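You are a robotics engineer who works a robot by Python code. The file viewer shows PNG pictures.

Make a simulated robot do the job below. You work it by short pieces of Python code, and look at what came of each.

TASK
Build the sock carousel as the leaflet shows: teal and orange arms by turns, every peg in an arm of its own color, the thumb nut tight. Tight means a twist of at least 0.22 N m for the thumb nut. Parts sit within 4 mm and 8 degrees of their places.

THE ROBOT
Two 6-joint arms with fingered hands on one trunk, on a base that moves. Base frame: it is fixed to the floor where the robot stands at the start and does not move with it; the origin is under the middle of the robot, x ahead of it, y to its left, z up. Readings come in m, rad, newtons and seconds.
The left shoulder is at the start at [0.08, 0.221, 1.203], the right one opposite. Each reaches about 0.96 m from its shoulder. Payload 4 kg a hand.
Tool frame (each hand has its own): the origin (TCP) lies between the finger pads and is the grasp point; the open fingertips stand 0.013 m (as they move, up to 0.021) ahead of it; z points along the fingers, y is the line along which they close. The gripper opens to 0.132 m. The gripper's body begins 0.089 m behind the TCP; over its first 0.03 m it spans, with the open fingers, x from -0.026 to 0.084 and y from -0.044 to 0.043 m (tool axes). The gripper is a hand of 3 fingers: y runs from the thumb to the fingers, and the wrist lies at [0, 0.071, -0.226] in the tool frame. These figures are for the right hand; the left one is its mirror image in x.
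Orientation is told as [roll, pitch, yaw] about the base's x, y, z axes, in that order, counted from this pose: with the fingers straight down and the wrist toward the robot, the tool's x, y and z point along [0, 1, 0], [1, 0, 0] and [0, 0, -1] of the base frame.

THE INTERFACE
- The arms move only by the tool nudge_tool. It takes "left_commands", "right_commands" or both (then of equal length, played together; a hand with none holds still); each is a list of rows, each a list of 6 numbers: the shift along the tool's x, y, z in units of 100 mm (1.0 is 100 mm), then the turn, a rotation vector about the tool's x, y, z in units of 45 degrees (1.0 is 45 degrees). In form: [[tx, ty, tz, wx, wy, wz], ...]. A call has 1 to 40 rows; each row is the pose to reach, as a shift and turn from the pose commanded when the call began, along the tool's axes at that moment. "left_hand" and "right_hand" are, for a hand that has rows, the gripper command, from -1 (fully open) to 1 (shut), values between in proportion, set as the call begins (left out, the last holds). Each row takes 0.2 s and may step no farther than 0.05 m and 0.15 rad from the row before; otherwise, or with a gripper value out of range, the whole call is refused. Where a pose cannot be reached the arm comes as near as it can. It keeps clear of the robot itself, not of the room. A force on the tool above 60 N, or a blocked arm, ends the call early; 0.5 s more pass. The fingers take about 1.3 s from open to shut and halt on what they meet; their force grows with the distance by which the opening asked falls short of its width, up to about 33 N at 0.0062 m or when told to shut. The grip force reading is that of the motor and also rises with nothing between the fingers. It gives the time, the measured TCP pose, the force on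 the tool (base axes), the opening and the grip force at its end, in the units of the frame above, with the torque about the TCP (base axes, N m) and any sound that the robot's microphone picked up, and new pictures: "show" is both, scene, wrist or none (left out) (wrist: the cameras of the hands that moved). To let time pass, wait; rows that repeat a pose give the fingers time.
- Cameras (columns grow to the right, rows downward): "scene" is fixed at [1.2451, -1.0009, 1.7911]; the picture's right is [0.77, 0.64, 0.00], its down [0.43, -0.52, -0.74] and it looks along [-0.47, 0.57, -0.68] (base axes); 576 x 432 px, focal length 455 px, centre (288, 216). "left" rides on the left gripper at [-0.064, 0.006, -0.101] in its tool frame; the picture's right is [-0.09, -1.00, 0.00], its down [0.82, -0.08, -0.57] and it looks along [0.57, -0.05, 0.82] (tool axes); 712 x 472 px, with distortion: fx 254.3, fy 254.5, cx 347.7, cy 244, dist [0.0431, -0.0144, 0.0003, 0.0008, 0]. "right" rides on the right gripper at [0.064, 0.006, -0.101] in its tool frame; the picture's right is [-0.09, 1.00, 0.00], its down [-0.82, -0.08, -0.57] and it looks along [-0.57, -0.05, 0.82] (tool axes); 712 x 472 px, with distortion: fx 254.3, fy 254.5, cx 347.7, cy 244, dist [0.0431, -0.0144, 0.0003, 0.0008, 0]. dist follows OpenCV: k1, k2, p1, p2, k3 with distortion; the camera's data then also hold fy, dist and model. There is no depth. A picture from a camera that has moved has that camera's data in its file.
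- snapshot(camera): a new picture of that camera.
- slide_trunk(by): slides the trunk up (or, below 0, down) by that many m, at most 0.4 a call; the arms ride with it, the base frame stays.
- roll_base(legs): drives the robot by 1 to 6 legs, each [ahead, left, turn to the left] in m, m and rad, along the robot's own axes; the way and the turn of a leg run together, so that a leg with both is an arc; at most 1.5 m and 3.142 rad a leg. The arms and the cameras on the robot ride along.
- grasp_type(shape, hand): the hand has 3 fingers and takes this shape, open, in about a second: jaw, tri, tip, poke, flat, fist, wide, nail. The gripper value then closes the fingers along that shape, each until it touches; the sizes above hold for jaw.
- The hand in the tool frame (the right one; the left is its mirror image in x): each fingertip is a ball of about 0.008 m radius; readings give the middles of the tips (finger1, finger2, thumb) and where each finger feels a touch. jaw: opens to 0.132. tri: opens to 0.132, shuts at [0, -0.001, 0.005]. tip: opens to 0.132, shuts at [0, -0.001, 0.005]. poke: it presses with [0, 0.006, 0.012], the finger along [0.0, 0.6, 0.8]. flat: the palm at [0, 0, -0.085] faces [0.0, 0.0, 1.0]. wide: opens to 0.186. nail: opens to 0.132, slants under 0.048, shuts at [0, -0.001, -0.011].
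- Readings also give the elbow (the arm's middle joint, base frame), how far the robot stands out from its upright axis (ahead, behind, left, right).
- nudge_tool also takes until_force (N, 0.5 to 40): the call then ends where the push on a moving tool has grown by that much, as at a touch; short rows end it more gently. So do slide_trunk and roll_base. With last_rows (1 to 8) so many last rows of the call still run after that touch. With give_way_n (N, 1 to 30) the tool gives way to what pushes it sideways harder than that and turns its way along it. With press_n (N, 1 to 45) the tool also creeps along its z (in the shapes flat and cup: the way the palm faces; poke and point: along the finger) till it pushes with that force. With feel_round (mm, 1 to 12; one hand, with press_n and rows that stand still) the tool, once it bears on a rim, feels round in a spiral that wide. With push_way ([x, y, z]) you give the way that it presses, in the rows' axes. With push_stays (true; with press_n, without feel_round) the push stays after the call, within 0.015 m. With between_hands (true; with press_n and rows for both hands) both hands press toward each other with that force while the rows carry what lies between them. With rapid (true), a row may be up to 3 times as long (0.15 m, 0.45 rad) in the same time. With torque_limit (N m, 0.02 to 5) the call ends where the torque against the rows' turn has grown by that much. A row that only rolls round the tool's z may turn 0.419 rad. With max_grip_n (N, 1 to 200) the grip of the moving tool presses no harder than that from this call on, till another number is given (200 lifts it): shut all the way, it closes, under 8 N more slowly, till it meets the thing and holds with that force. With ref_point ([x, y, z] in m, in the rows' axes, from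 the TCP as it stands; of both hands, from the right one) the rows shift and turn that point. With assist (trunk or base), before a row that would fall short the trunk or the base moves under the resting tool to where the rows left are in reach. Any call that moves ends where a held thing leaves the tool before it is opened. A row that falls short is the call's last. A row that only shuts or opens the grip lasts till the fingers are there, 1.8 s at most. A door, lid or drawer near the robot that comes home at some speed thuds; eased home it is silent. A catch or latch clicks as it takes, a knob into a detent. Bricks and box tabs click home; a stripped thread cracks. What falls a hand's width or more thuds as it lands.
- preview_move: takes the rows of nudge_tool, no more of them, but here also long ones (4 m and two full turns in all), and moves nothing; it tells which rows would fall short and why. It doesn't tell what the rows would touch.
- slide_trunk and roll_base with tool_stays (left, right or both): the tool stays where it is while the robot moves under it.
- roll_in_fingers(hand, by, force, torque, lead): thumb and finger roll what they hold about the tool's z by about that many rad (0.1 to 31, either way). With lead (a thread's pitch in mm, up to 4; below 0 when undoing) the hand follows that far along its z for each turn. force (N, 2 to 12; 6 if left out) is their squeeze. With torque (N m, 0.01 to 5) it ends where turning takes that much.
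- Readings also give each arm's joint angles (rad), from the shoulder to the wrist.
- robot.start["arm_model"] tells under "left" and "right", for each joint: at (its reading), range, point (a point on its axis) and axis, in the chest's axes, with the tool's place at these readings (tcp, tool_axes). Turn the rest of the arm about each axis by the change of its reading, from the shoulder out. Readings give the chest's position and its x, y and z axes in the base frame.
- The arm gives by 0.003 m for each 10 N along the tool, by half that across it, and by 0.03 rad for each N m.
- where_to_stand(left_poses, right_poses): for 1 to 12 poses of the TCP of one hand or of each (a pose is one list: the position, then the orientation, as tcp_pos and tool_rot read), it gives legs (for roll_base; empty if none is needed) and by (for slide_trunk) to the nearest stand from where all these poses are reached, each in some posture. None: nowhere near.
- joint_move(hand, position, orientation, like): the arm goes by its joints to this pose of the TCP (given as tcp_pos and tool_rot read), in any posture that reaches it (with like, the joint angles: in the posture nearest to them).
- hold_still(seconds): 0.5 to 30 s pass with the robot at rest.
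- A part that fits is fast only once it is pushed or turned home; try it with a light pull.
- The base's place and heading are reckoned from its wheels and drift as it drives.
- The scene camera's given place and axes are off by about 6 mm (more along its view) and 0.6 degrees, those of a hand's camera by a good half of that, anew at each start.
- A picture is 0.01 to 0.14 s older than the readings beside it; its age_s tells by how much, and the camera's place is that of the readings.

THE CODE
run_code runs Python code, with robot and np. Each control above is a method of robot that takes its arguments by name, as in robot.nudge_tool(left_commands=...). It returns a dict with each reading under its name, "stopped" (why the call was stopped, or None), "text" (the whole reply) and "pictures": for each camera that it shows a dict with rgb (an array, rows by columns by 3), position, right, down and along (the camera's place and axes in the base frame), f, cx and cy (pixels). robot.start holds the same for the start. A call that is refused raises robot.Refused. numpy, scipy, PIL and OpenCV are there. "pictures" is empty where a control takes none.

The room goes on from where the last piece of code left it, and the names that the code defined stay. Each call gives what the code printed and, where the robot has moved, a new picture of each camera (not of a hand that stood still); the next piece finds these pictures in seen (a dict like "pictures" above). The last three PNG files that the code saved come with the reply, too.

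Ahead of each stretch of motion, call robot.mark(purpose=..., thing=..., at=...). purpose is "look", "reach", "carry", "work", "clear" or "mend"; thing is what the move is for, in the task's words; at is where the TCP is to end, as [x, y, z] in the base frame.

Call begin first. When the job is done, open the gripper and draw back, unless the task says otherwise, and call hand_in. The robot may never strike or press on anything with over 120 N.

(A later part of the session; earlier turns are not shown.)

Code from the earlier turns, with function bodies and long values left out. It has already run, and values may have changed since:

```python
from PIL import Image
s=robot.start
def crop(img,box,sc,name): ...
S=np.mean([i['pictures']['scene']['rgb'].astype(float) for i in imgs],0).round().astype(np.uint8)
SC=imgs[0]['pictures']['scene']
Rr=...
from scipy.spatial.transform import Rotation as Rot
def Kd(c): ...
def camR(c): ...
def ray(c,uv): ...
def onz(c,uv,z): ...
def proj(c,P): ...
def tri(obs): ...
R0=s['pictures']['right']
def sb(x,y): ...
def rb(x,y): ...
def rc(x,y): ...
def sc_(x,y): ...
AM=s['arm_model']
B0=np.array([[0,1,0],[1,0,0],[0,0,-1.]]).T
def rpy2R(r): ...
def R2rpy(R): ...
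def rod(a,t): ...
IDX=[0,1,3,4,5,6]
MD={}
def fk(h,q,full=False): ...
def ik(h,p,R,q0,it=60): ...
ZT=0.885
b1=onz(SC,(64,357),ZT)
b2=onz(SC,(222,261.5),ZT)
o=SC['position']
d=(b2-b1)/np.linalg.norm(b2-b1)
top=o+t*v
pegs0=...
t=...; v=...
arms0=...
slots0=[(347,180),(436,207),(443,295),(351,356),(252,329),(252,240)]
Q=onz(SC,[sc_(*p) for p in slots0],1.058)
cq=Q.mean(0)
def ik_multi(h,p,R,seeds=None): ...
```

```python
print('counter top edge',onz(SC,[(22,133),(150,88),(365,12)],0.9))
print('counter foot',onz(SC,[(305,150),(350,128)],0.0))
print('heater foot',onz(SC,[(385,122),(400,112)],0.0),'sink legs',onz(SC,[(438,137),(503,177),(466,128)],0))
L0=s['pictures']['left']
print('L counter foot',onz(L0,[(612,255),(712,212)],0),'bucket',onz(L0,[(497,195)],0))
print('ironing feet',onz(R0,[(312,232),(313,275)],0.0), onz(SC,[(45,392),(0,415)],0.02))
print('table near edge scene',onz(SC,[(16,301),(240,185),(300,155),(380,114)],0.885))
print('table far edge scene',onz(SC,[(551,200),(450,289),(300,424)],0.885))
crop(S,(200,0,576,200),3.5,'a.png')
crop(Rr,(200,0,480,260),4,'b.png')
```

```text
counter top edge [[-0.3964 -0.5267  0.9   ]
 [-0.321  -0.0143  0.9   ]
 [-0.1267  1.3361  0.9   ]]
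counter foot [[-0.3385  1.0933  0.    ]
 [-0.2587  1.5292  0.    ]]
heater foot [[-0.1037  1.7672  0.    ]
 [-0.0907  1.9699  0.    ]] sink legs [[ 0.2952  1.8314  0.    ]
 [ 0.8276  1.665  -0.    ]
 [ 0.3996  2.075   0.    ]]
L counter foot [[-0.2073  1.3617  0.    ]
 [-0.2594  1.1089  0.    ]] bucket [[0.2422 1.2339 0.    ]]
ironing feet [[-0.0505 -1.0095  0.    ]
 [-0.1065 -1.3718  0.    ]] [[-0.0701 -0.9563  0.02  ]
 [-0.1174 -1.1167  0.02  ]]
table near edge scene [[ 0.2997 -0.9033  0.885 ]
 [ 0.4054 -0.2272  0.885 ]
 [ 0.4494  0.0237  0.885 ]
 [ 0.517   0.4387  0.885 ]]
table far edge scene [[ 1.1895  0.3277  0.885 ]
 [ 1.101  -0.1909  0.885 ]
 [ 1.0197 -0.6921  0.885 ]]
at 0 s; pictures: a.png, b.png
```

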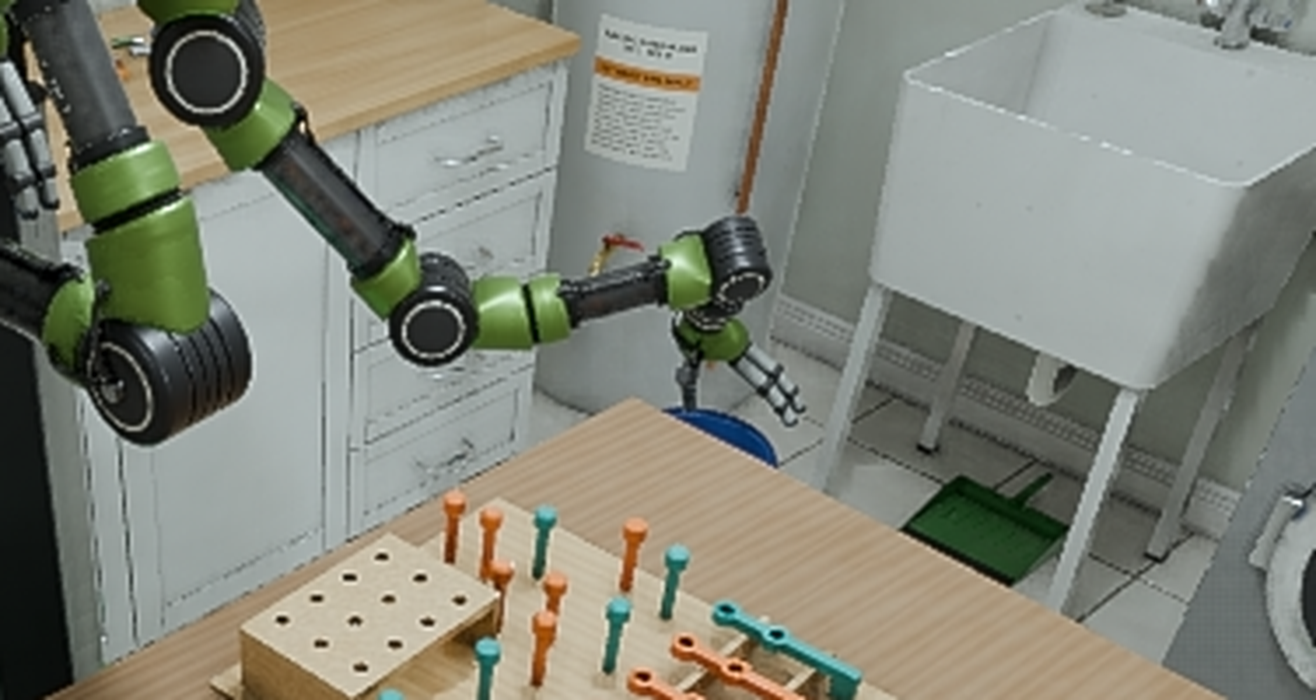

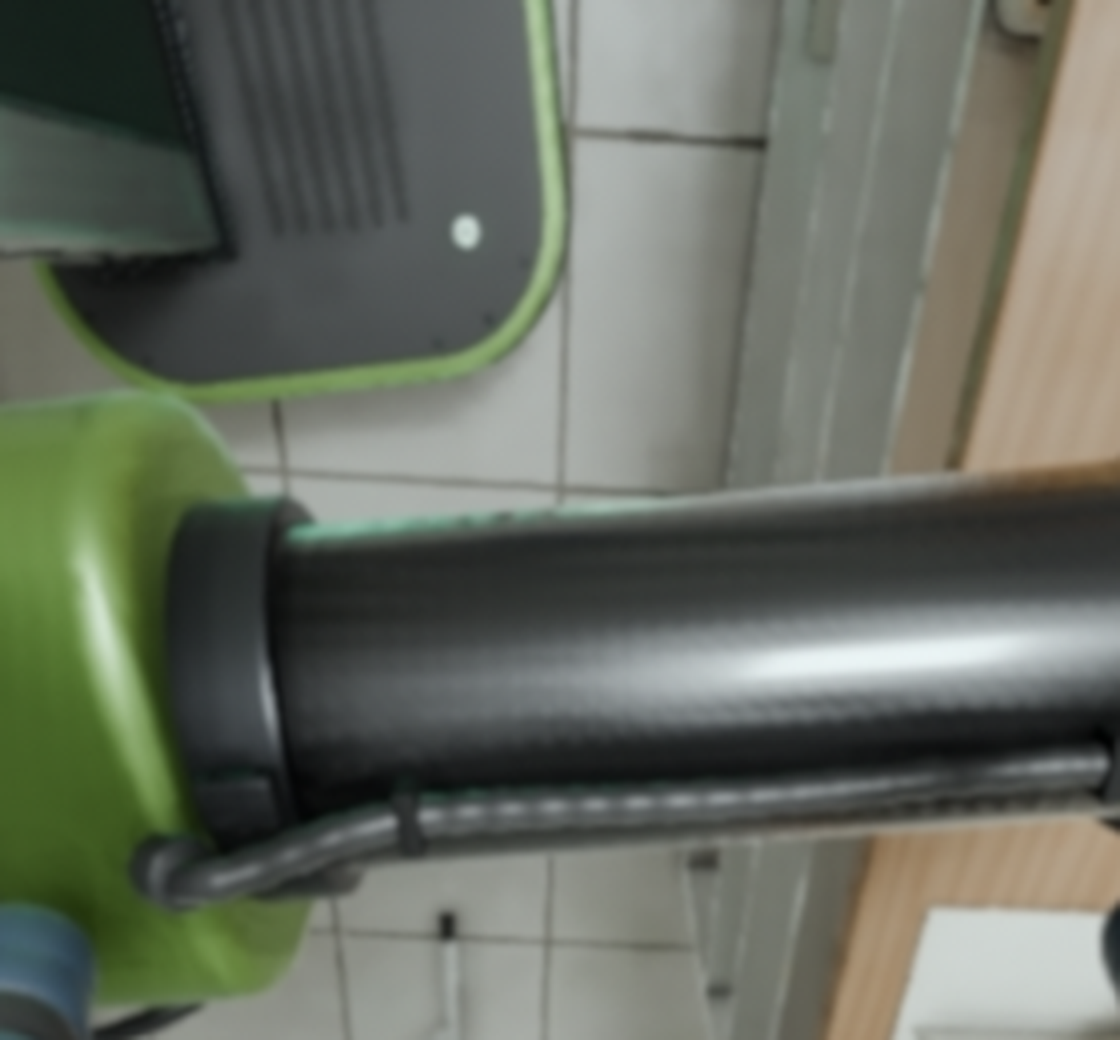

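```python
ol=[(552,5),(565,150),(567,230),(555,285),(520,340),(470,372),(400,385),(300,397),(210,402),(150,392),(100,362),(60,315),(38,265)]
for z in (0.1,0.2,0.3):
    P=onz(R0,[(200+x/4-.5,y/4-.5) for x,y in ol],z); print(z); print(np.c_[P[:,:2],np.linalg.norm(P[:,:2],axis=1)].T)
th=np.radians(-9.0); U=np.array([np.cos(th),np.sin(th)]); V=np.array([-np.sin(th),np.cos(th)])
def uv(p): return np.array([np.dot(p[:2],U),np.dot(p[:2],V)])
def xy(u,v): return u*U+v*V
for z in (0,0.1,0.2): print(z,[uv(p) for p in onz(R0,[(200+x/4,y/4) for x,y in [(778,20),(725,480),(830,250),(920,300),(680,860),(715,1030)]],z)])
print([uv(p) for p in onz(R0,[(200+x/4,y/4) for x,y in [(1075,5),(965,465),(868,850),(828,1035)]],0.885)])
```

```text
0.1
[[ 0.2358  0.2368  0.2322  0.2153  0.1734  0.1165  0.0399 -0.0696 -0.1674 -0.2283 -0.271  -0.2962 -0.3014]
 [ 0.0135 -0.0862 -0.1464 -0.1892 -0.2322 -0.2556 -0.2606 -0.2622 -0.2586 -0.2443 -0.2135 -0.1704 -0.1283]
 [ 0.2362  0.252   0.2745  0.2866  0.2898  0.2809  0.2636  0.2713  0.308   0.3343  0.345   0.3418  0.3275]]
0.2
[[ 0.2376  0.2384  0.2342  0.2186  0.1801  0.1277  0.057  -0.0438 -0.1339 -0.19   -0.2293 -0.2526 -0.2573]
 [-0.0005 -0.0923 -0.1478 -0.1872 -0.2268 -0.2483 -0.2529 -0.2544 -0.2511 -0.2379 -0.2096 -0.1699 -0.1311]
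 [ 0.2376  0.2557  0.2769  0.2878  0.2896  0.2792  0.2593  0.2581  0.2845  0.3045  0.3107  0.3044  0.2887]]
0.3
[[ 0.2393  0.2401  0.2363  0.222   0.1867  0.1388  0.0742 -0.018  -0.1003 -0.1516 -0.1876 -0.2089 -0.2132]
 [-0.0144 -0.0984 -0.1491 -0.1852 -0.2214 -0.2411 -0.2453 -0.2466 -0.2436 -0.2316 -0.2057 -0.1693 -0.1339]
 [ 0.2397  0.2595  0.2794  0.2891  0.2896  0.2782  0.2563  0.2473  0.2635  0.2768  0.2784  0.2689  0.2517]]
0 [array([0.4493, 0.0655]), array([ 0.4563, -0.3369]), array([ 0.5371, -0.1088]), array([ 0.6454, -0.147 ]), array([ 0.4626, -0.8593]), array([ 0.5599, -1.1822])]
0.1 [array([0.4369, 0.0519]), array([ 0.4434, -0.3212]), array([ 0.5183, -0.1097]), array([ 0.6188, -0.1451]), array([ 0.4493, -0.8053]), array([ 0.5395, -1.1046])]
0.2 [array([0.4246, 0.0382]), array([ 0.4306, -0.3054]), array([ 0.4996, -0.1106]), array([ 0.5921, -0.1432]), array([ 0.436 , -0.7514]), array([ 0.519 , -1.0271])]
[array([ 0.4405, -0.0458]), array([ 0.4433, -0.186 ]), array([ 0.4439, -0.3698]), array([ 0.4476, -0.4955])]
at 0 s; pictures: none, as the robot has not moved
```

```python
def Rz(a): return Rot.from_euler('z',a).as_matrix()
def Rdown(psi_deg): return rpy2R([0,0,np.radians(psi_deg)])
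HEAD=np.radians(52)+th
def stance(vs,zs,uc=0.10,head=None):
    head=HEAD if head is None else head
    R=Rz(head); off=R@np.array([0.0765+0.004,-0.222,0])
    c=xy(uc,vs-uv(off)[1]); return np.r_[c,zs],R
def ikw(st,p,R,q0,h='right'):
    c,Rc=st; return ik(h,Rc.T@(np.array(p)-c),Rc.T@R,q0)
def seed(st,p,fam):
    c,Rc=st; d=Rc.T@(np.array(p)-c)-MD['right']['pt'][1]
    return [-np.arctan2(d[1],d[0]),0.7,0,1.0,-0.5*fam,-1.4,-2.2*fam]
LF=np.array([[0.4512,-0.4686,1.155],[0.3853,-0.8872,1.155],[0.529,-0.9098,0.885],[0.5949,-0.4912,0.885]])
LFP=np.array([LF[0]+(LF[1]-LF[0])*a+(LF[3]-LF[0])*b for a in np.linspace(0,1,22) for b in np.linspace(0,1,10)])
def armpts(st,q,h='right'):
    c,Rc=st; p,R,P,A=fk(h,q,True); P=P@Rc.T+c; p=Rc@p+c
    segs=[(P[1],P[2]),(P[2],P[3]),(P[3],P[4]),(P[4],P[5]),(P[5],p-0.06*(Rc@R)[:,2])]
    return np.array([a+(b-a)*t for a,b in segs for t in np.linspace(0,1,8)])
def clear_lf(st,q):
    X=armpts(st,q); return np.min(np.linalg.norm(X[:,None]-LFP[None],axis=2))-0.06
def margin(q,h='right'):
    rg=MD[h]['rg'][IDX]; return np.minimum(q[IDX]-rg[:,0],rg[:,1]-q[IDX]).min()
HUB=np.array([0.7352,-0.7463,1.058])
def rep(name,st,p,psi,fam):
    q,e=ikw(st,p,Rdown(psi),seed(st,p,fam)); print(name,'e=%.3f'%e,np.round(q[IDX],2),'m=%.2f lf=%.3f'%(margin(q),clear_lf(st,q))); return q
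def dirv(a): return np.array([np.cos(np.radians(a)),np.sin(np.radians(a)),0])
for vs in (-0.36,-0.30):
  print('vs',vs)
  for zs in (1.42,1.47):
    st=stance(vs,zs)
    for y in (-0.217,-0.152,-0.088): rep(' pick %.2f %.3f'%(zs,y),st,[0.89,y,0.92],-95,-1)
  for zs in (1.5,1.58):
    st=stance(vs,zs)
    for a,g,fam in [(141.5,-1,-1),(82.5,-1,-1),(21.5,-1,1),(322.5,-1,1),(201.5,1,1),(262.5,1,-1),(322.5,1,-1),(141.5,1,1)]:
        for hz in (0.01,0.08): rep(' place z%.2f a%.0f g%d h%.2f'%(zs,a,g,hz),st,HUB+0.05*dirv(a)+[0,0,hz],a-90*g,fam)
```

```text
vs -0.36
 pick 1.42 -0.217 e=0.000 [ 0.56  0.78  0.79  0.68 -1.4   1.79] m=0.61 lf=0.076
 pick 1.42 -0.152 e=0.000 [ 0.46  0.87  0.63  0.67 -1.28  1.82] m=0.59 lf=0.109
 pick 1.42 -0.088 e=0.004 [ 0.37  1.04  0.28  0.7  -1.08  1.78] m=0.25 lf=0.159
 pick 1.47 -0.217 e=0.000 [ 0.56  0.85  0.52  0.71 -1.24  1.65] m=0.48 lf=0.122
 pick 1.47 -0.152 e=0.006 [ 0.46  0.96  0.31  0.73 -1.09  1.66] m=0.27 lf=0.166
 pick 1.47 -0.088 e=0.030 [ 0.37  1.1   0.04  0.75 -0.93  1.65] m=0.00 lf=0.210
 place z1.50 a142 g-1 h0.01 e=0.000 [ 1.5   0.48  1.53  0.76 -1.95  1.81] m=0.06 lf=-0.027
 place z1.50 a142 g-1 h0.08 e=0.022 [ 1.5   0.55  1.62  0.81 -2.01  1.94] m=0.00 lf=-0.014
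 place z1.50 a82 g-1 h0.01 e=0.000 [ 1.35  0.39  1.67  0.29 -1.42  2.73] m=0.28 lf=-0.041
 place z1.50 a82 g-1 h0.08 e=0.000 [ 1.35  0.47  1.77  0.29 -1.59  2.78] m=0.22 lf=-0.029
 place z1.50 a22 g-1 h0.01 e=0.000 [ 1.22  0.54  1.42 -0.45 -1.42 -2.48] m=0.52 lf=-0.014
 place z1.50 a22 g-1 h0.08 e=0.000 [ 1.22  0.61  1.52 -0.44 -1.57 -2.55] m=0.44 lf=0.010
 place z1.50 a322 g-1 h0.01 e=0.000 [ 1.26  0.8   0.97 -0.72 -1.81 -1.59] m=0.20 lf=0.077
 place z1.50 a322 g-1 h0.08 e=0.000 [ 1.26  0.84  1.09 -0.75 -1.94 -1.71] m=0.07 lf=0.092
 place z1.50 a202 g1 h0.01 e=0.000 [ 1.38  0.38  1.68 -0.36 -1.45 -2.64] m=0.36 lf=-0.040
 place z1.50 a202 g1 h0.08 e=0.000 [ 1.38  0.47  1.77 -0.36 -1.62 -2.7 ] m=0.30 lf=-0.028
 place z1.50 a262 g1 h0.01 e=0.000 [ 1.51  0.52  1.46  0.39 -1.4   2.56] m=0.36 lf=-0.020
 place z1.50 a262 g1 h0.08 e=0.000 [ 1.51  0.59  1.55  0.39 -1.55  2.62] m=0.36 lf=-0.005
 place z1.50 a322 g1 h0.01 e=0.000 [ 1.48  0.78  1.    0.71 -1.78  1.64] m=0.23 lf=0.056
 place z1.50 a322 g1 h0.08 e=0.000 [ 1.48  0.83  1.12  0.74 -1.91  1.76] m=0.10 lf=0.071
 place z1.50 a142 g1 h0.01 e=0.000 [ 1.23  0.5   1.49 -0.77 -2.01 -1.72] m=0.00 lf=-0.026
 place z1.50 a142 g1 h0.08 e=0.044 [ 1.23  0.57  1.59 -0.84 -2.01 -1.86] m=0.00 lf=-0.002
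 place z1.58 a142 g-1 h0.01 e=0.000 [ 1.5   0.43  1.37  0.71 -1.79  1.66] m=0.22 lf=0.034
 place z1.58 a142 g-1 h0.08 e=0.000 [ 1.5   0.47  1.51  0.75 -1.93  1.79] m=0.08 lf=0.050
 place z1.58 a82 g-1 h0.01 e=0.000 [ 1.35  0.33  1.52  0.31 -1.22  2.66] m=0.34 lf=0.019
 place z1.58 a82 g-1 h0.08 e=0.000 [ 1.35  0.38  1.66  0.3  -1.4   2.72] m=0.28 lf=0.035
 place z1.58 a22 g-1 h0.01 e=0.000 [ 1.22  0.5   1.26 -0.47 -1.23 -2.38] m=0.62 lf=0.053
 place z1.58 a22 g-1 h0.08 e=0.000 [ 1.22  0.53  1.41 -0.45 -1.39 -2.47] m=0.54 lf=0.062
 place z1.58 a322 g-1 h0.01 e=0.000 [ 1.26  0.81  0.7  -0.69 -1.62 -1.43] m=0.39 lf=0.152
 place z1.58 a322 g-1 h0.08 e=0.000 [ 1.26  0.8   0.94 -0.71 -1.79 -1.57] m=0.22 lf=0.146
 place z1.58 a202 g1 h0.01 e=0.000 [ 1.38  0.33  1.52 -0.38 -1.25 -2.57] m=0.44 lf=0.019
 place z1.58 a202 g1 h0.08 e=0.000 [ 1.38  0.37  1.66 -0.36 -1.43 -2.63] m=0.37 lf=0.035
 place z1.58 a262 g1 h0.01 e=0.000 [ 1.51  0.48  1.29  0.42 -1.2   2.47] m=0.36 lf=0.043
 place z1.58 a262 g1 h0.08 e=0.000 [ 1.51  0.51  1.44  0.39 -1.37  2.55] m=0.36 lf=0.057
 place z1.58 a322 g1 h0.01 e=0.000 [ 1.48  0.79  0.75  0.69 -1.6   1.49] m=0.38 lf=0.131
 place z1.58 a322 g1 h0.08 e=0.000 [ 1.48  0.78  0.97  0.71 -1.76  1.63] m=0.25 lf=0.130
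 place z1.58 a142 g1 h0.01 e=0.000 [ 1.23  0.45  1.33 -0.72 -1.85 -1.57] m=0.16 lf=0.043
 place z1.58 a142 g1 h0.08 e=0.000 [ 1.23  0.49  1.47 -0.77 -1.99 -1.7 ] m=0.02 lf=0.052
vs -0.3
 pick 1.42 -0.217 e=0.000 [ 0.65  0.71  0.93  0.68 -1.5   1.76] m=0.50 lf=0.098
 pick 1.42 -0.152 e=0.000 [ 0.55  0.75  0.86  0.67 -1.41  1.82] m=0.59 lf=0.123
 pick 1.42 -0.088 e=0.000 [ 0.45  0.82  0.71  0.66 -1.3   1.86] m=0.68 lf=0.152
 pick 1.47 -0.217 e=0.000 [ 0.65  0.73  0.74  0.7  -1.37  1.65] m=0.63 lf=0.123
 pick 1.47 -0.152 e=0.000 [ 0.55  0.79  0.63  0.7  -1.27  1.7 ] m=0.59 lf=0.154
 pick 1.47 -0.088 e=0.000 [ 0.45  0.94  0.34  0.73 -1.1   1.68] m=0.30 lf=0.203
 place z1.50 a142 g-1 h0.01 e=0.000 [ 1.59  0.57  1.37  0.75 -1.95  1.7 ] m=0.05 lf=-0.008
 place z1.50 a142 g-1 h0.08 e=0.025 [ 1.59  0.64  1.47  0.81 -2.01  1.82] m=0.00 lf=0.008
 place z1.50 a82 g-1 h0.01 e=0.000 [ 1.45  0.46  1.56  0.36 -1.41  2.62] m=0.38 lf=-0.030
 place z1.50 a82 g-1 h0.08 e=0.000 [ 1.45  0.53  1.65  0.35 -1.57  2.68] m=0.32 lf=-0.018
 place z1.50 a22 g-1 h0.01 e=0.000 [ 1.32  0.6   1.32 -0.4  -1.34 -2.55] m=0.46 lf=0.003
 place z1.50 a22 g-1 h0.08 e=0.000 [ 1.32  0.66  1.42 -0.39 -1.49 -2.61] m=0.39 lf=0.024
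 place z1.50 a322 g-1 h0.01 e=0.000 [ 1.35  0.9   0.78 -0.71 -1.69 -1.59] m=0.32 lf=0.108
 place z1.50 a322 g-1 h0.08 e=0.000 [ 1.35  0.92  0.93 -0.73 -1.82 -1.71] m=0.18 lf=0.117
 place z1.50 a202 g1 h0.01 e=0.000 [ 1.48  0.46  1.56 -0.3  -1.38 -2.72] m=0.29 lf=-0.030
 place z1.50 a202 g1 h0.08 e=0.000 [ 1.48  0.54  1.65 -0.3  -1.54 -2.77] m=0.24 lf=-0.016
 place z1.50 a262 g1 h0.01 e=0.000 [ 1.6   0.62  1.29  0.44 -1.36  2.46] m=0.27 lf=0.003
 place z1.50 a262 g1 h0.08 e=0.000 [ 1.6   0.68  1.39  0.43 -1.51  2.53] m=0.27 lf=0.018
 place z1.50 a322 g1 h0.01 e=0.000 [ 1.56  0.93  0.71  0.69 -1.72  1.5 ] m=0.28 lf=0.104
 place z1.50 a322 g1 h0.08 e=0.000 [ 1.56  0.95  0.88  0.72 -1.87  1.62] m=0.14 lf=0.111
 place z1.50 a142 g1 h0.01 e=0.000 [ 1.34  0.56  1.39 -0.75 -1.91 -1.76] m=0.09 lf=-0.011
 place z1.50 a142 g1 h0.08 e=0.009 [ 1.33  0.63  1.49 -0.8  -2.01 -1.89] m=0.00 lf=0.011
 place z1.58 a142 g-1 h0.01 e=0.000 [ 1.59  0.54  1.19  0.71 -1.8   1.55] m=0.21 lf=0.055
 place z1.58 a142 g-1 h0.08 e=0.000 [ 1.59  0.57  1.35  0.74 -1.94  1.68] m=0.07 lf=0.069
 place z1.58 a82 g-1 h0.01 e=0.000 [ 1.45  0.41  1.4   0.38 -1.22  2.55] m=0.42 lf=0.031
 place z1.58 a82 g-1 h0.08 e=0.000 [ 1.45  0.45  1.54  0.36 -1.39  2.62] m=0.39 lf=0.046
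 place z1.58 a22 g-1 h0.01 e=0.000 [ 1.32  0.57  1.14 -0.43 -1.15 -2.46] m=0.54 lf=0.070
 place z1.58 a22 g-1 h0.08 e=0.000 [ 1.32  0.59  1.3  -0.4  -1.32 -2.54] m=0.47 lf=0.077
 place z1.58 a322 g-1 h0.01 e=0.000 [ 1.35  1.02  0.29 -0.71 -1.41 -1.36] m=0.26 lf=0.217
 place z1.58 a322 g-1 h0.08 e=0.000 [ 1.35  0.9   0.74 -0.7  -1.66 -1.57] m=0.34 lf=0.179
 place z1.58 a202 g1 h0.01 e=0.000 [ 1.48  0.41  1.4  -0.32 -1.18 -2.65] m=0.35 lf=0.030
 place z1.58 a202 g1 h0.08 e=0.000 [ 1.48  0.45  1.54 -0.3  -1.36 -2.71] m=0.29 lf=0.047
 place z1.58 a262 g1 h0.01 e=0.000 [ 1.6   0.59  1.1   0.47 -1.17  2.36] m=0.27 lf=0.067
 place z1.58 a262 g1 h0.08 e=0.000 [ 1.6   0.61  1.27  0.44 -1.34  2.44] m=0.27 lf=0.080
 place z1.58 a322 g1 h0.01 e=0.006 [ 1.56  1.12  0.1   0.69 -1.39  1.23] m=0.06 lf=0.211
 place z1.58 a322 g1 h0.08 e=0.000 [ 1.56  0.94  0.67  0.69 -1.7   1.48] m=0.31 lf=0.180
 place z1.58 a142 g1 h0.01 e=0.000 [ 1.34  0.52  1.22 -0.71 -1.76 -1.61] m=0.25 lf=0.057
 place z1.58 a142 g1 h0.08 e=0.000 [ 1.34  0.55  1.37 -0.74 -1.89 -1.74] m=0.11 lf=0.066
at 0 s; pictures: none, as the robot has not moved
```

```python
LOG=[]
ST={'r':s}
def upd(r,show=True):
    ST['r']=r; LOG.append({k:v for k,v in r.items() if k!='pictures'})
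    if show:
        print('t=%.1f stop=%s tcp=%s rot=%s F=%s M=%s gap=%s grip=%s base=%s chest=%s q=%s'%(r['clock'],r['stopped'],r['right_tcp_pos'],r['right_tool_rot'],r['right_ft_force'],r['right_moment'],r['right_finger_gap'],r['right_gripper_force'],r.get('robot x, y, heading'),r.get('chest position'),r.get('right_joint angles')))
        ex=[k for k in r if k not in s]
        for k in ex: print('   ',k,':',r[k])
    return r
robot.mark(purpose='reach',thing='teal arm',at=[0.89,-0.217,0.925])
r=upd(robot.slide_trunk(by=0.25))
c,_=stance(-0.28,1.45); print(c)
r=upd(robot.roll_base(legs=[[float(c[0]),float(c[1]),0],[0,0,float(HEAD-0.002)]]))
print(r['text'])
```

```text
t=3.8 stop=None tcp=[0.2527, -0.2275, 1.5172] rot=[-0.004, 0.003, 0.001] F=[0.0, 0.3, 0.6] M=[-0.01, 0.02, 0.02] gap=0.1318 grip=0.0 base=[0.0004, -0.0001, 0.002] chest=[0.0048, 0.0013, 1.4532] q=[0.035, 1.407, 0.0, 2.257, 0.024, 1.922, -0.017]
[ 0.0664 -0.2199  1.45  ]
t=7.3 stop=None tcp=[0.4076, -0.2136, 1.5181] rot=[-0.004, 0.001, 0.758] F=[-0.5, 0.7, 0.3] M=[0.0, -0.03, 0.01] gap=0.1318 grip=0.0 base=[0.0649, -0.2211, 0.764] chest=[0.0696, -0.2149, 1.4529] q=[0.037, 1.407, 0.0, 2.258, 0.026, 1.922, -0.019]
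clock: 7.3
left_tcp_pos: [-0.0173, 0.6444, 1.0034]
left_tool_rot: [0.37, -0.34, 0.689]
left_ft_force: [-0.3, 0.6, 0.2]
left_moment: [0.01, 0.0, 0.02]
left_finger_gap: 0.1318
left_gripper_force: 0.1
left_shape: jaw
left_fingertips: [[-0.0123, 0.0742, 0.0046], [0.0125, 0.0736, 0.0056], [0.0002, -0.075, 0.0043]]
left_joint angles: [0.716, 0.604, 0.0, 1.257, -0.501, -1.888, -0.745]
left_elbow: [0.0001, 0.2369, 1.1651]
right_tcp_pos: [0.4076, -0.2136, 1.5181]
right_tool_rot: [-0.004, 0.001, 0.758]
right_ft_force: [-0.5, 0.7, 0.3]
right_moment: [0.0, -0.03, 0.01]
right_finger_gap: 0.1318
right_gripper_force: 0.0
right_shape: jaw
right_fingertips: [[0.0119, 0.0748, 0.0051], [-0.0124, 0.0741, 0.0055], [0.0, -0.0756, 0.0044]]
right_joint angles: [0.037, 1.407, 0.0, 2.258, 0.026, 1.922, -0.019]
right_elbow: [0.56, -0.0752, 1.4312]
trunk travel left (down, up): [-0.705, 0.135]
robot x, y, heading: [0.0649, -0.2211, 0.764]
stands out: [0.616, 0.29, 0.706, 0.292]
chest position: [0.0696, -0.2149, 1.4529]
chest axes: [[0.7271, 0.6865, -0.0027], [-0.6865, 0.7271, -0.0019], [0.0007, 0.0032, 1.0]]
at 7 s; pictures: scene, right, left
```

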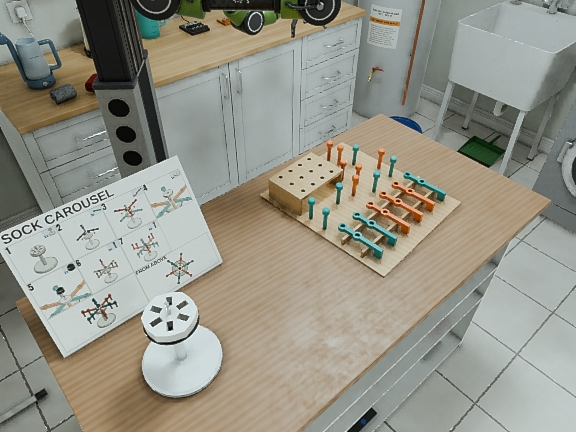

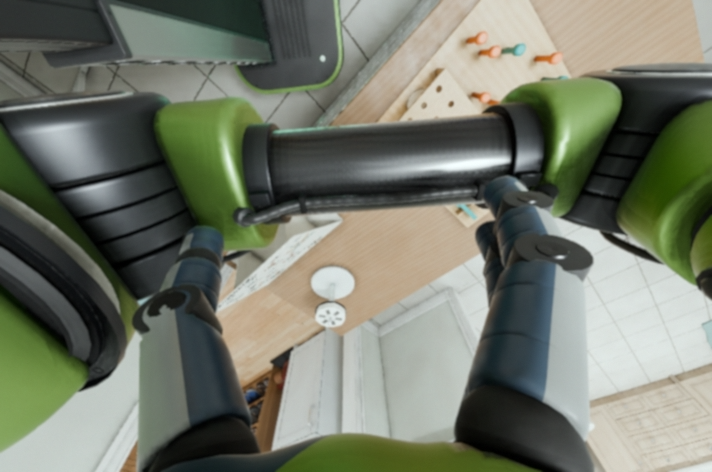

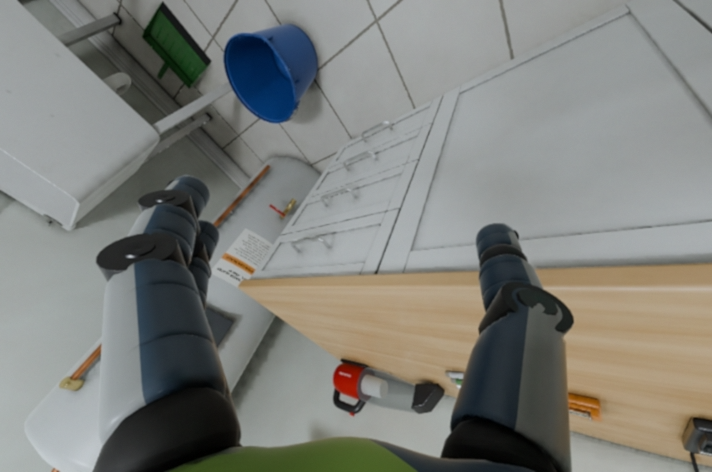

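```python
R1=seen['right']
def cur(r=None):
    r=ST['r'] if r is None else r
    Rc=np.array(r['chest axes']).T; u,_,vt=np.linalg.svd(Rc)
    return (np.array(r['chest position']),u@vt)
def pose(r=None):
    r=ST['r'] if r is None else r
    return np.array(r['right_tcp_pos']),rpy2R(r['right_tool_rot'])
def qnow(): return np.array(ST['r']['right_joint angles'])
def fkw(st,q,h='right'):
    p,R=fk(h,q); return st[1]@p+st[0],st[1]@R
print(fkw(cur(),qnow())[0],pose()[0])
tgt=np.array([0.885,-0.205,1.05])
qB=rep('B',cur(),tgt,-95,-1)
q0=qnow()
for t in np.linspace(0,1,11):
    q=q0+(qB-q0)*t; p,R=fkw(cur(),q); a=pose()[0]; d=(tgt-a)/np.linalg.norm(tgt-a); w=p-a
    print(round(t,1),p,R[:,2],'dev %.2f'%np.linalg.norm(w-d*(w@d)),'lf %.2f'%clear_lf(cur(),q))
crop(R1['rgb'],(200,190,400,350),6,'a.png')
crop(R1['rgb'],(380,0,600,130),6,'b.png')
```

```text
[ 0.4056 -0.2153  1.5191] [ 0.4076 -0.2136  1.5181]
B e=0.000 [ 0.68  0.7   1.24  0.7  -1.74  1.93] m=0.26 lf=0.128
0.0 [ 0.4056 -0.2153  1.5191] [ 0.0026  0.     -1.    ] dev 0.00 lf 0.31
0.1 [ 0.3927 -0.2809  1.5819] [-0.2852 -0.453  -0.8447] dev 0.08 lf 0.30
0.2 [ 0.419  -0.3129  1.683 ] [-0.4712 -0.7745 -0.422 ] dev 0.16 lf 0.29
0.3 [ 0.5012 -0.3035  1.7844] [-0.4411 -0.8893  0.1206] dev 0.27 lf 0.28
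0.4 [ 0.637  -0.2612  1.8425] [-0.1625 -0.801   0.5762] dev 0.39 lf 0.27
0.5 [ 0.801  -0.2051  1.8238] [ 0.2837 -0.5812  0.7627] dev 0.49 lf 0.25
0.6 [ 0.9526 -0.157   1.7187] [ 0.7272 -0.3296  0.6021] dev 0.53 lf 0.23
0.7 [ 1.0499 -0.1321  1.5461] [ 0.9793 -0.1276  0.157 ] dev 0.48 lf 0.20
0.8 [ 1.0669 -0.1352  1.3471] [ 0.9188 -0.0118 -0.3946] dev 0.35 lf 0.18
0.9 [ 1.0034 -0.162   1.1695] [ 0.5494  0.0232 -0.8352] dev 0.17 lf 0.15
1.0 [ 0.885 -0.205  1.05 ] [ 0. -0. -1.] dev 0.00 lf 0.13
at 7 s; pictures: a.png, b.png
```

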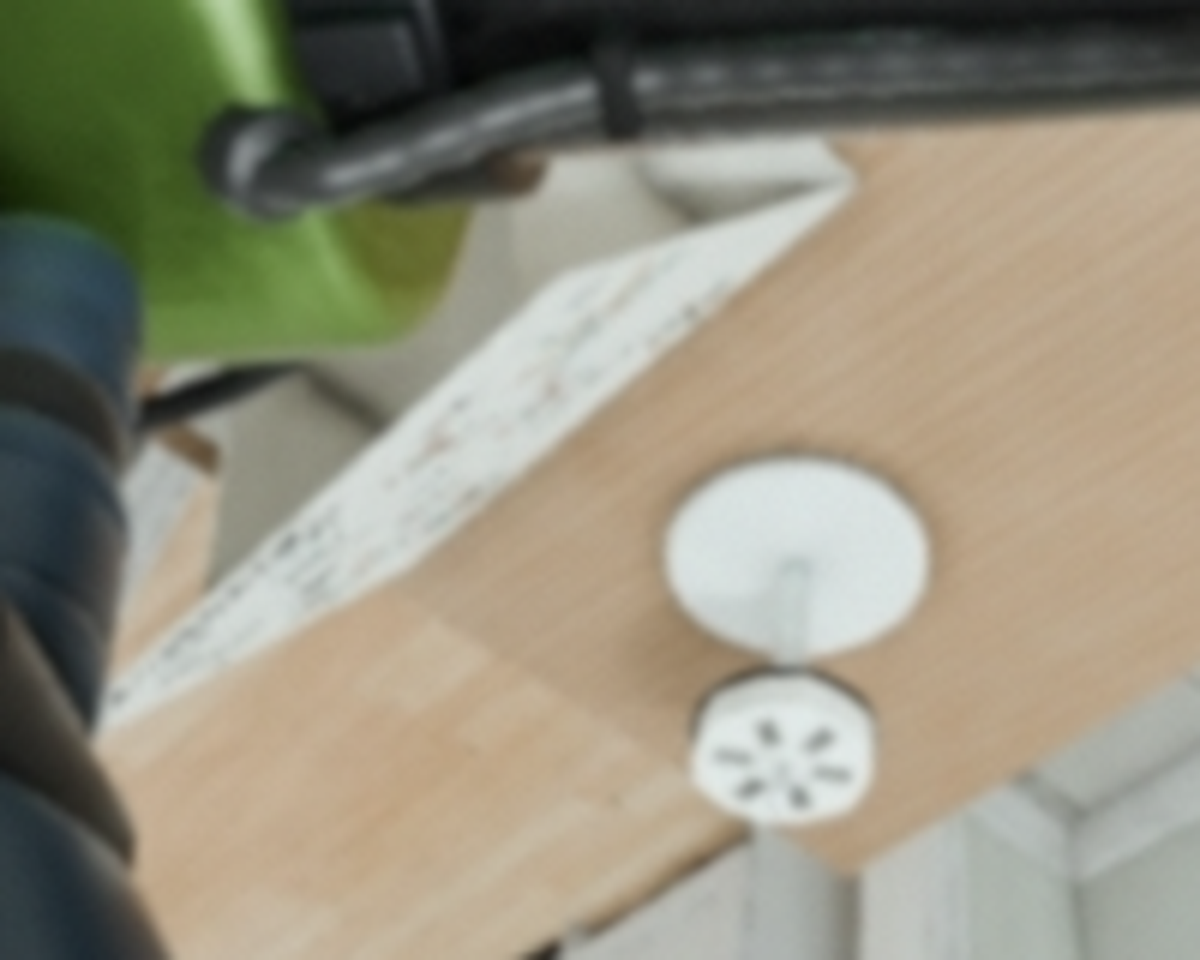

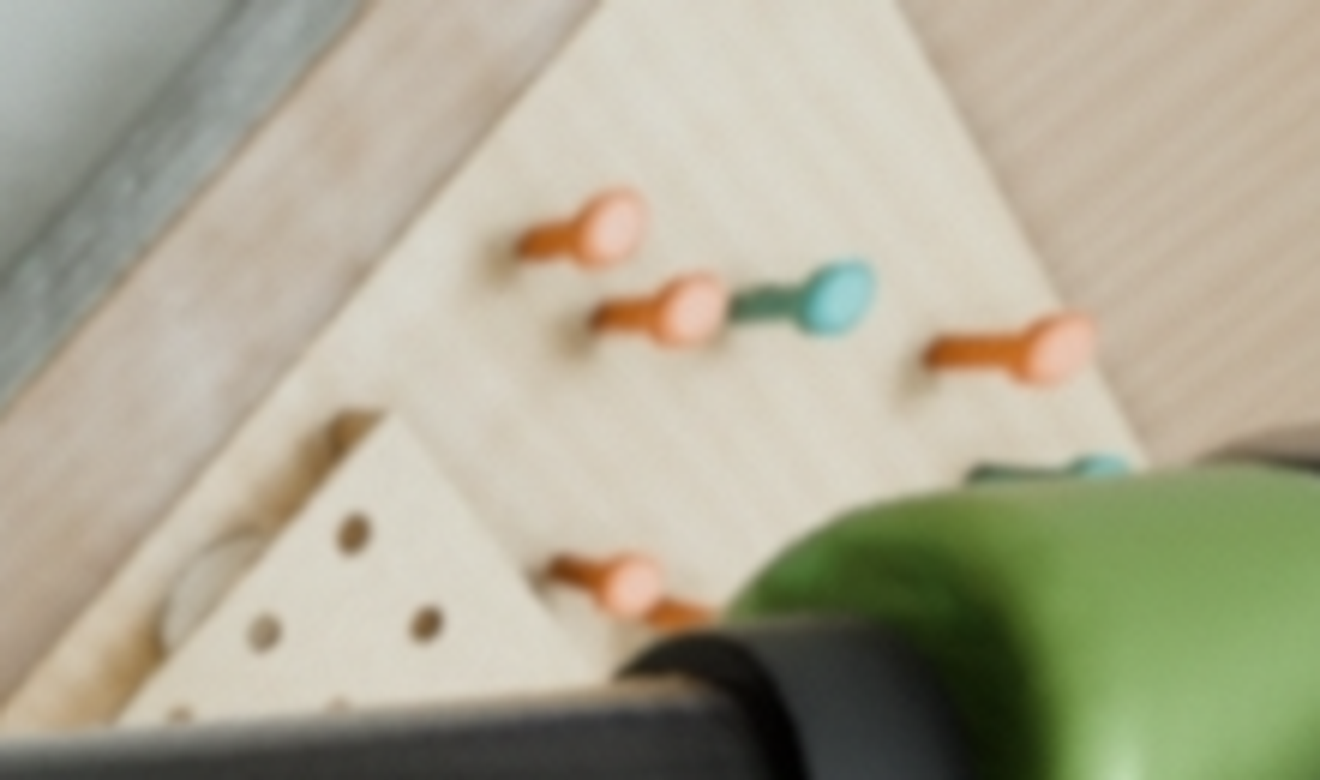

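```python
print('leaflet top',tri([(SC,(176.5,154.5)),(R1,(200+565/6-.5,190+272/6-.5))]))
print('leaflet foot',tri([(SC,(222,261.5)),(R1,(200+855/6-.5,190+180/6-.5))]))
print('hub',tri([(SC,sc_(347,268)),(R1,(200+783/6-.5,190+766/6-.5))]))
qA,e=ikw(cur(),tgt,Rdown(-95),[0.68,0.7,0,1.24,-2.44,1.74,-1.2]); print(qA,e)
for t in np.linspace(0,1,11):
    q=q0+(qA-q0)*t; p,R=fkw(cur(),q); a=pose()[0]; d=(tgt-a)/np.linalg.norm(tgt-a); w=p-a
    print(round(t,1),p,R[:,2],'dev %.2f'%np.linalg.norm(w-d*(w@d)),'lf %.2f'%clear_lf(cur(),q))
```

```text
leaflet top (array([ 0.4594, -0.473 ,  1.1579]), [array([0.4, 0.1]), array([-0.4,  0.1])])
leaflet foot (array([ 0.6047, -0.4986,  0.8984]), [array([ 0.1, -0. ]), array([-0.1,  0. ])])
hub (array([ 0.7432, -0.7464,  1.0641]), [array([2.1, 0.2]), array([-1.2,  0.3])])
[ 0.6761  0.6959  0.      1.2362 -2.4424  1.7424 -1.2104] 2.3842314538560917e-05
0.0 [ 0.4056 -0.2153  1.5191] [ 0.0026  0.     -1.    ] dev 0.00 lf 0.31
0.1 [ 0.3939 -0.17    1.532 ] [-0.2492  0.0586 -0.9667] dev 0.04 lf 0.30
0.2 [ 0.4072 -0.1139  1.5445] [-0.4248  0.1803 -0.8871] dev 0.10 lf 0.29
0.3 [ 0.4485 -0.0554  1.5475] [-0.5008  0.3365 -0.7975] dev 0.17 lf 0.28
0.4 [ 0.5155 -0.0049  1.5328] [-0.4768  0.4886 -0.7307] dev 0.22 lf 0.27
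0.5 [0.6005 0.0275 1.4953] [-0.3746  0.5972 -0.7092] dev 0.27 lf 0.25
0.6 [0.6919 0.0342 1.4335] [-0.2323  0.6322 -0.7392] dev 0.28 lf 0.23
0.7 [0.7765 0.0113 1.3504] [-0.0938  0.5789 -0.81  ] dev 0.26 lf 0.20
0.8 [ 0.8419 -0.0401  1.2528] [ 0.003   0.4411 -0.8975] dev 0.20 lf 0.18
0.9 [ 0.8794 -0.1149  1.1495] [ 0.0351  0.2384 -0.9705] dev 0.11 lf 0.15
1.0 [ 0.885 -0.205  1.05 ] [-0.  0. -1.] dev 0.00 lf 0.13
at 7 s; pictures: none, as the robot has not moved
```

```python
LF=np.array([[0.4594,-0.473,1.160],[0.393,-0.8915,1.160],[0.539,-0.917,0.895],[0.605,-0.4986,0.895]])
LFP=np.array([LF[0]+(LF[1]-LF[0])*a+(LF[3]-LF[0])*b for a in np.linspace(0,1,22) for b in np.linspace(0,1,10)])
tgt=np.array([0.885,-0.215,1.04])
try:
    r=upd(robot.joint_move(hand='right',position=tgt.tolist(),orientation=[0,0,float(np.radians(-95))],like=qA.tolist()))
    print(r['text'][:300])
except robot.Refused as e: print('refused',e)
```

```text
t=11.7 stop=None tcp=[0.8845, -0.2157, 1.0403] rot=[0.003, 0.003, -1.657] F=[-0.3, 0.7, 0.7] M=[0.02, 0.0, 0.02] gap=0.1318 grip=0.0 base=[0.0649, -0.2211, 0.762] chest=[0.0708, -0.2177, 1.4524] q=[0.691, 0.682, 0.0, 1.241, -2.436, 1.742, -1.232]
clock: 11.7
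left_tcp_pos: [-0.015, 0.6444, 1.0041]
left_tool_rot: [0.375, -0.34, 0.688]
left_ft_force: [0.8, -0.2, -0.6]
left_moment: [0.02, -0.02, 0.05]
left_finger_gap: 0.1318
left_gripper_force: 0.0
left_shape: jaw
left_fingertips: [[-0.0123, 0.0742, 0.0046], [0.0125, 0.0736, 0.0056], [0.0002, -0
at 12 s; pictures: scene, right
```

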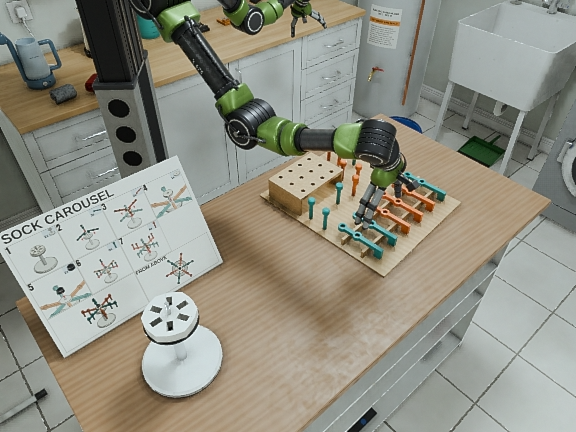

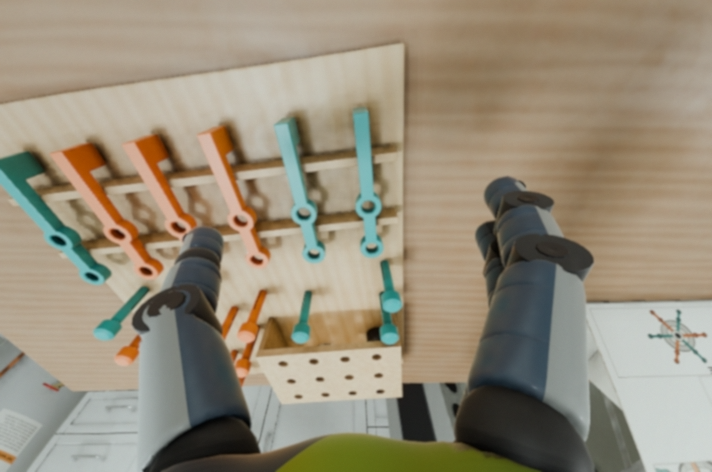

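```python
VIEWS={}
def grab(name,n=6,cam='right'):
    L=[robot.snapshot(camera=cam)['pictures'][cam] for i in range(n)]
    c=dict(L[-1]); c['rgb']=np.mean([l['rgb'].astype(float) for l in L],0).round().astype(np.uint8)
    c['tcp']=pose(); c['base']=list(ST['r']['robot x, y, heading']); c['tips']=np.array(ST['r']['right_fingertips']); c['q']=qnow(); c['chest']=cur()
    VIEWS[name]=c; return c
def zoom(c,box,sc,name,pts=None,grid=True,lines=None):
    from PIL import ImageDraw
    im=Image.fromarray(c['rgb']).crop(box); im=im.resize((int(im.width*sc),int(im.height*sc)),Image.BICUBIC)
    d=ImageDraw.Draw(im)
    f=lambda p:((p[0]+.5-box[0])*sc,(p[1]+.5-box[1])*sc)
    if grid:
        stp=10 if sc>=5 else 20 if sc>=3 else 50
        for x in range((box[0]//stp+1)*stp,box[2],stp): X=f((x,0))[0]; d.line([X,0,X,8],fill=(255,0,0)); d.text((X-8,9),str(x),fill=(255,0,0))
        for y in range((box[1]//stp+1)*stp,box[3],stp): Y=f((0,y))[1]; d.line([0,Y,8,Y],fill=(255,0,0)); d.text((10,Y-5),str(y),fill=(255,0,0))
    if pts is not None:
        for p in np.array(pts).reshape(-1,2): X,Y=f(p); d.ellipse([X-2,Y-2,X+2,Y+2],fill=(255,0,255))
    if lines is not None:
        for L in lines: d.line([f(p) for p in L],fill=(255,0,255),width=1)
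    im.save(name)
c=grab('a1h')
print({k:v for k,v in c.items() if k not in('rgb',)})
zoom(c,(180,90,420,280),6,'a.png')
zoom(c,(230,260,420,410),7,'b.png')
zoom(c,(0,120,200,300),6,'c.png')
```

```text
{'position': array([ 0.9494, -0.2263,  1.1403]), 'right': array([-0.1784, -0.984 , -0.0008]), 'down': array([-0.8056,  0.1456,  0.5742]), 'along': array([-0.5649,  0.1031, -0.8187]), 'f': 254.3, 'cx': 347.7, 'cy': 244.0, 'fy': 254.5, 'dist': array([ 0.0431, -0.0144,  0.0003,  0.0008,  0.    ]), 'model': 'radial', 'age_s': 0.125, 'tcp': (array([ 0.8845, -0.2157,  1.0403]), array([[ 0.9963, -0.0861,  0.0032],
       [-0.0861, -0.9963,  0.0027],
       [ 0.003 , -0.003 , -1.    ]])), 'base': [0.0649, -0.2211, 0.762], 'tips': array([[ 0.0119,  0.0748,  0.0051],
       [-0.0124,  0.0741,  0.0055],
       [ 0.    , -0.0756,  0.0044]]), 'q': array([ 0.691,  0.682,  0.   ,  1.241, -2.436,  1.742, -1.232]), 'chest': (array([ 0.0708, -0.2177,  1.4524]), array([[ 0.7279, -0.6857,  0.0021],
       [ 0.6857,  0.7279,  0.002 ],
       [-0.0029, -0.    ,  1.    ]]))}
at 12 s; pictures: a.png, b.png, c.png
```

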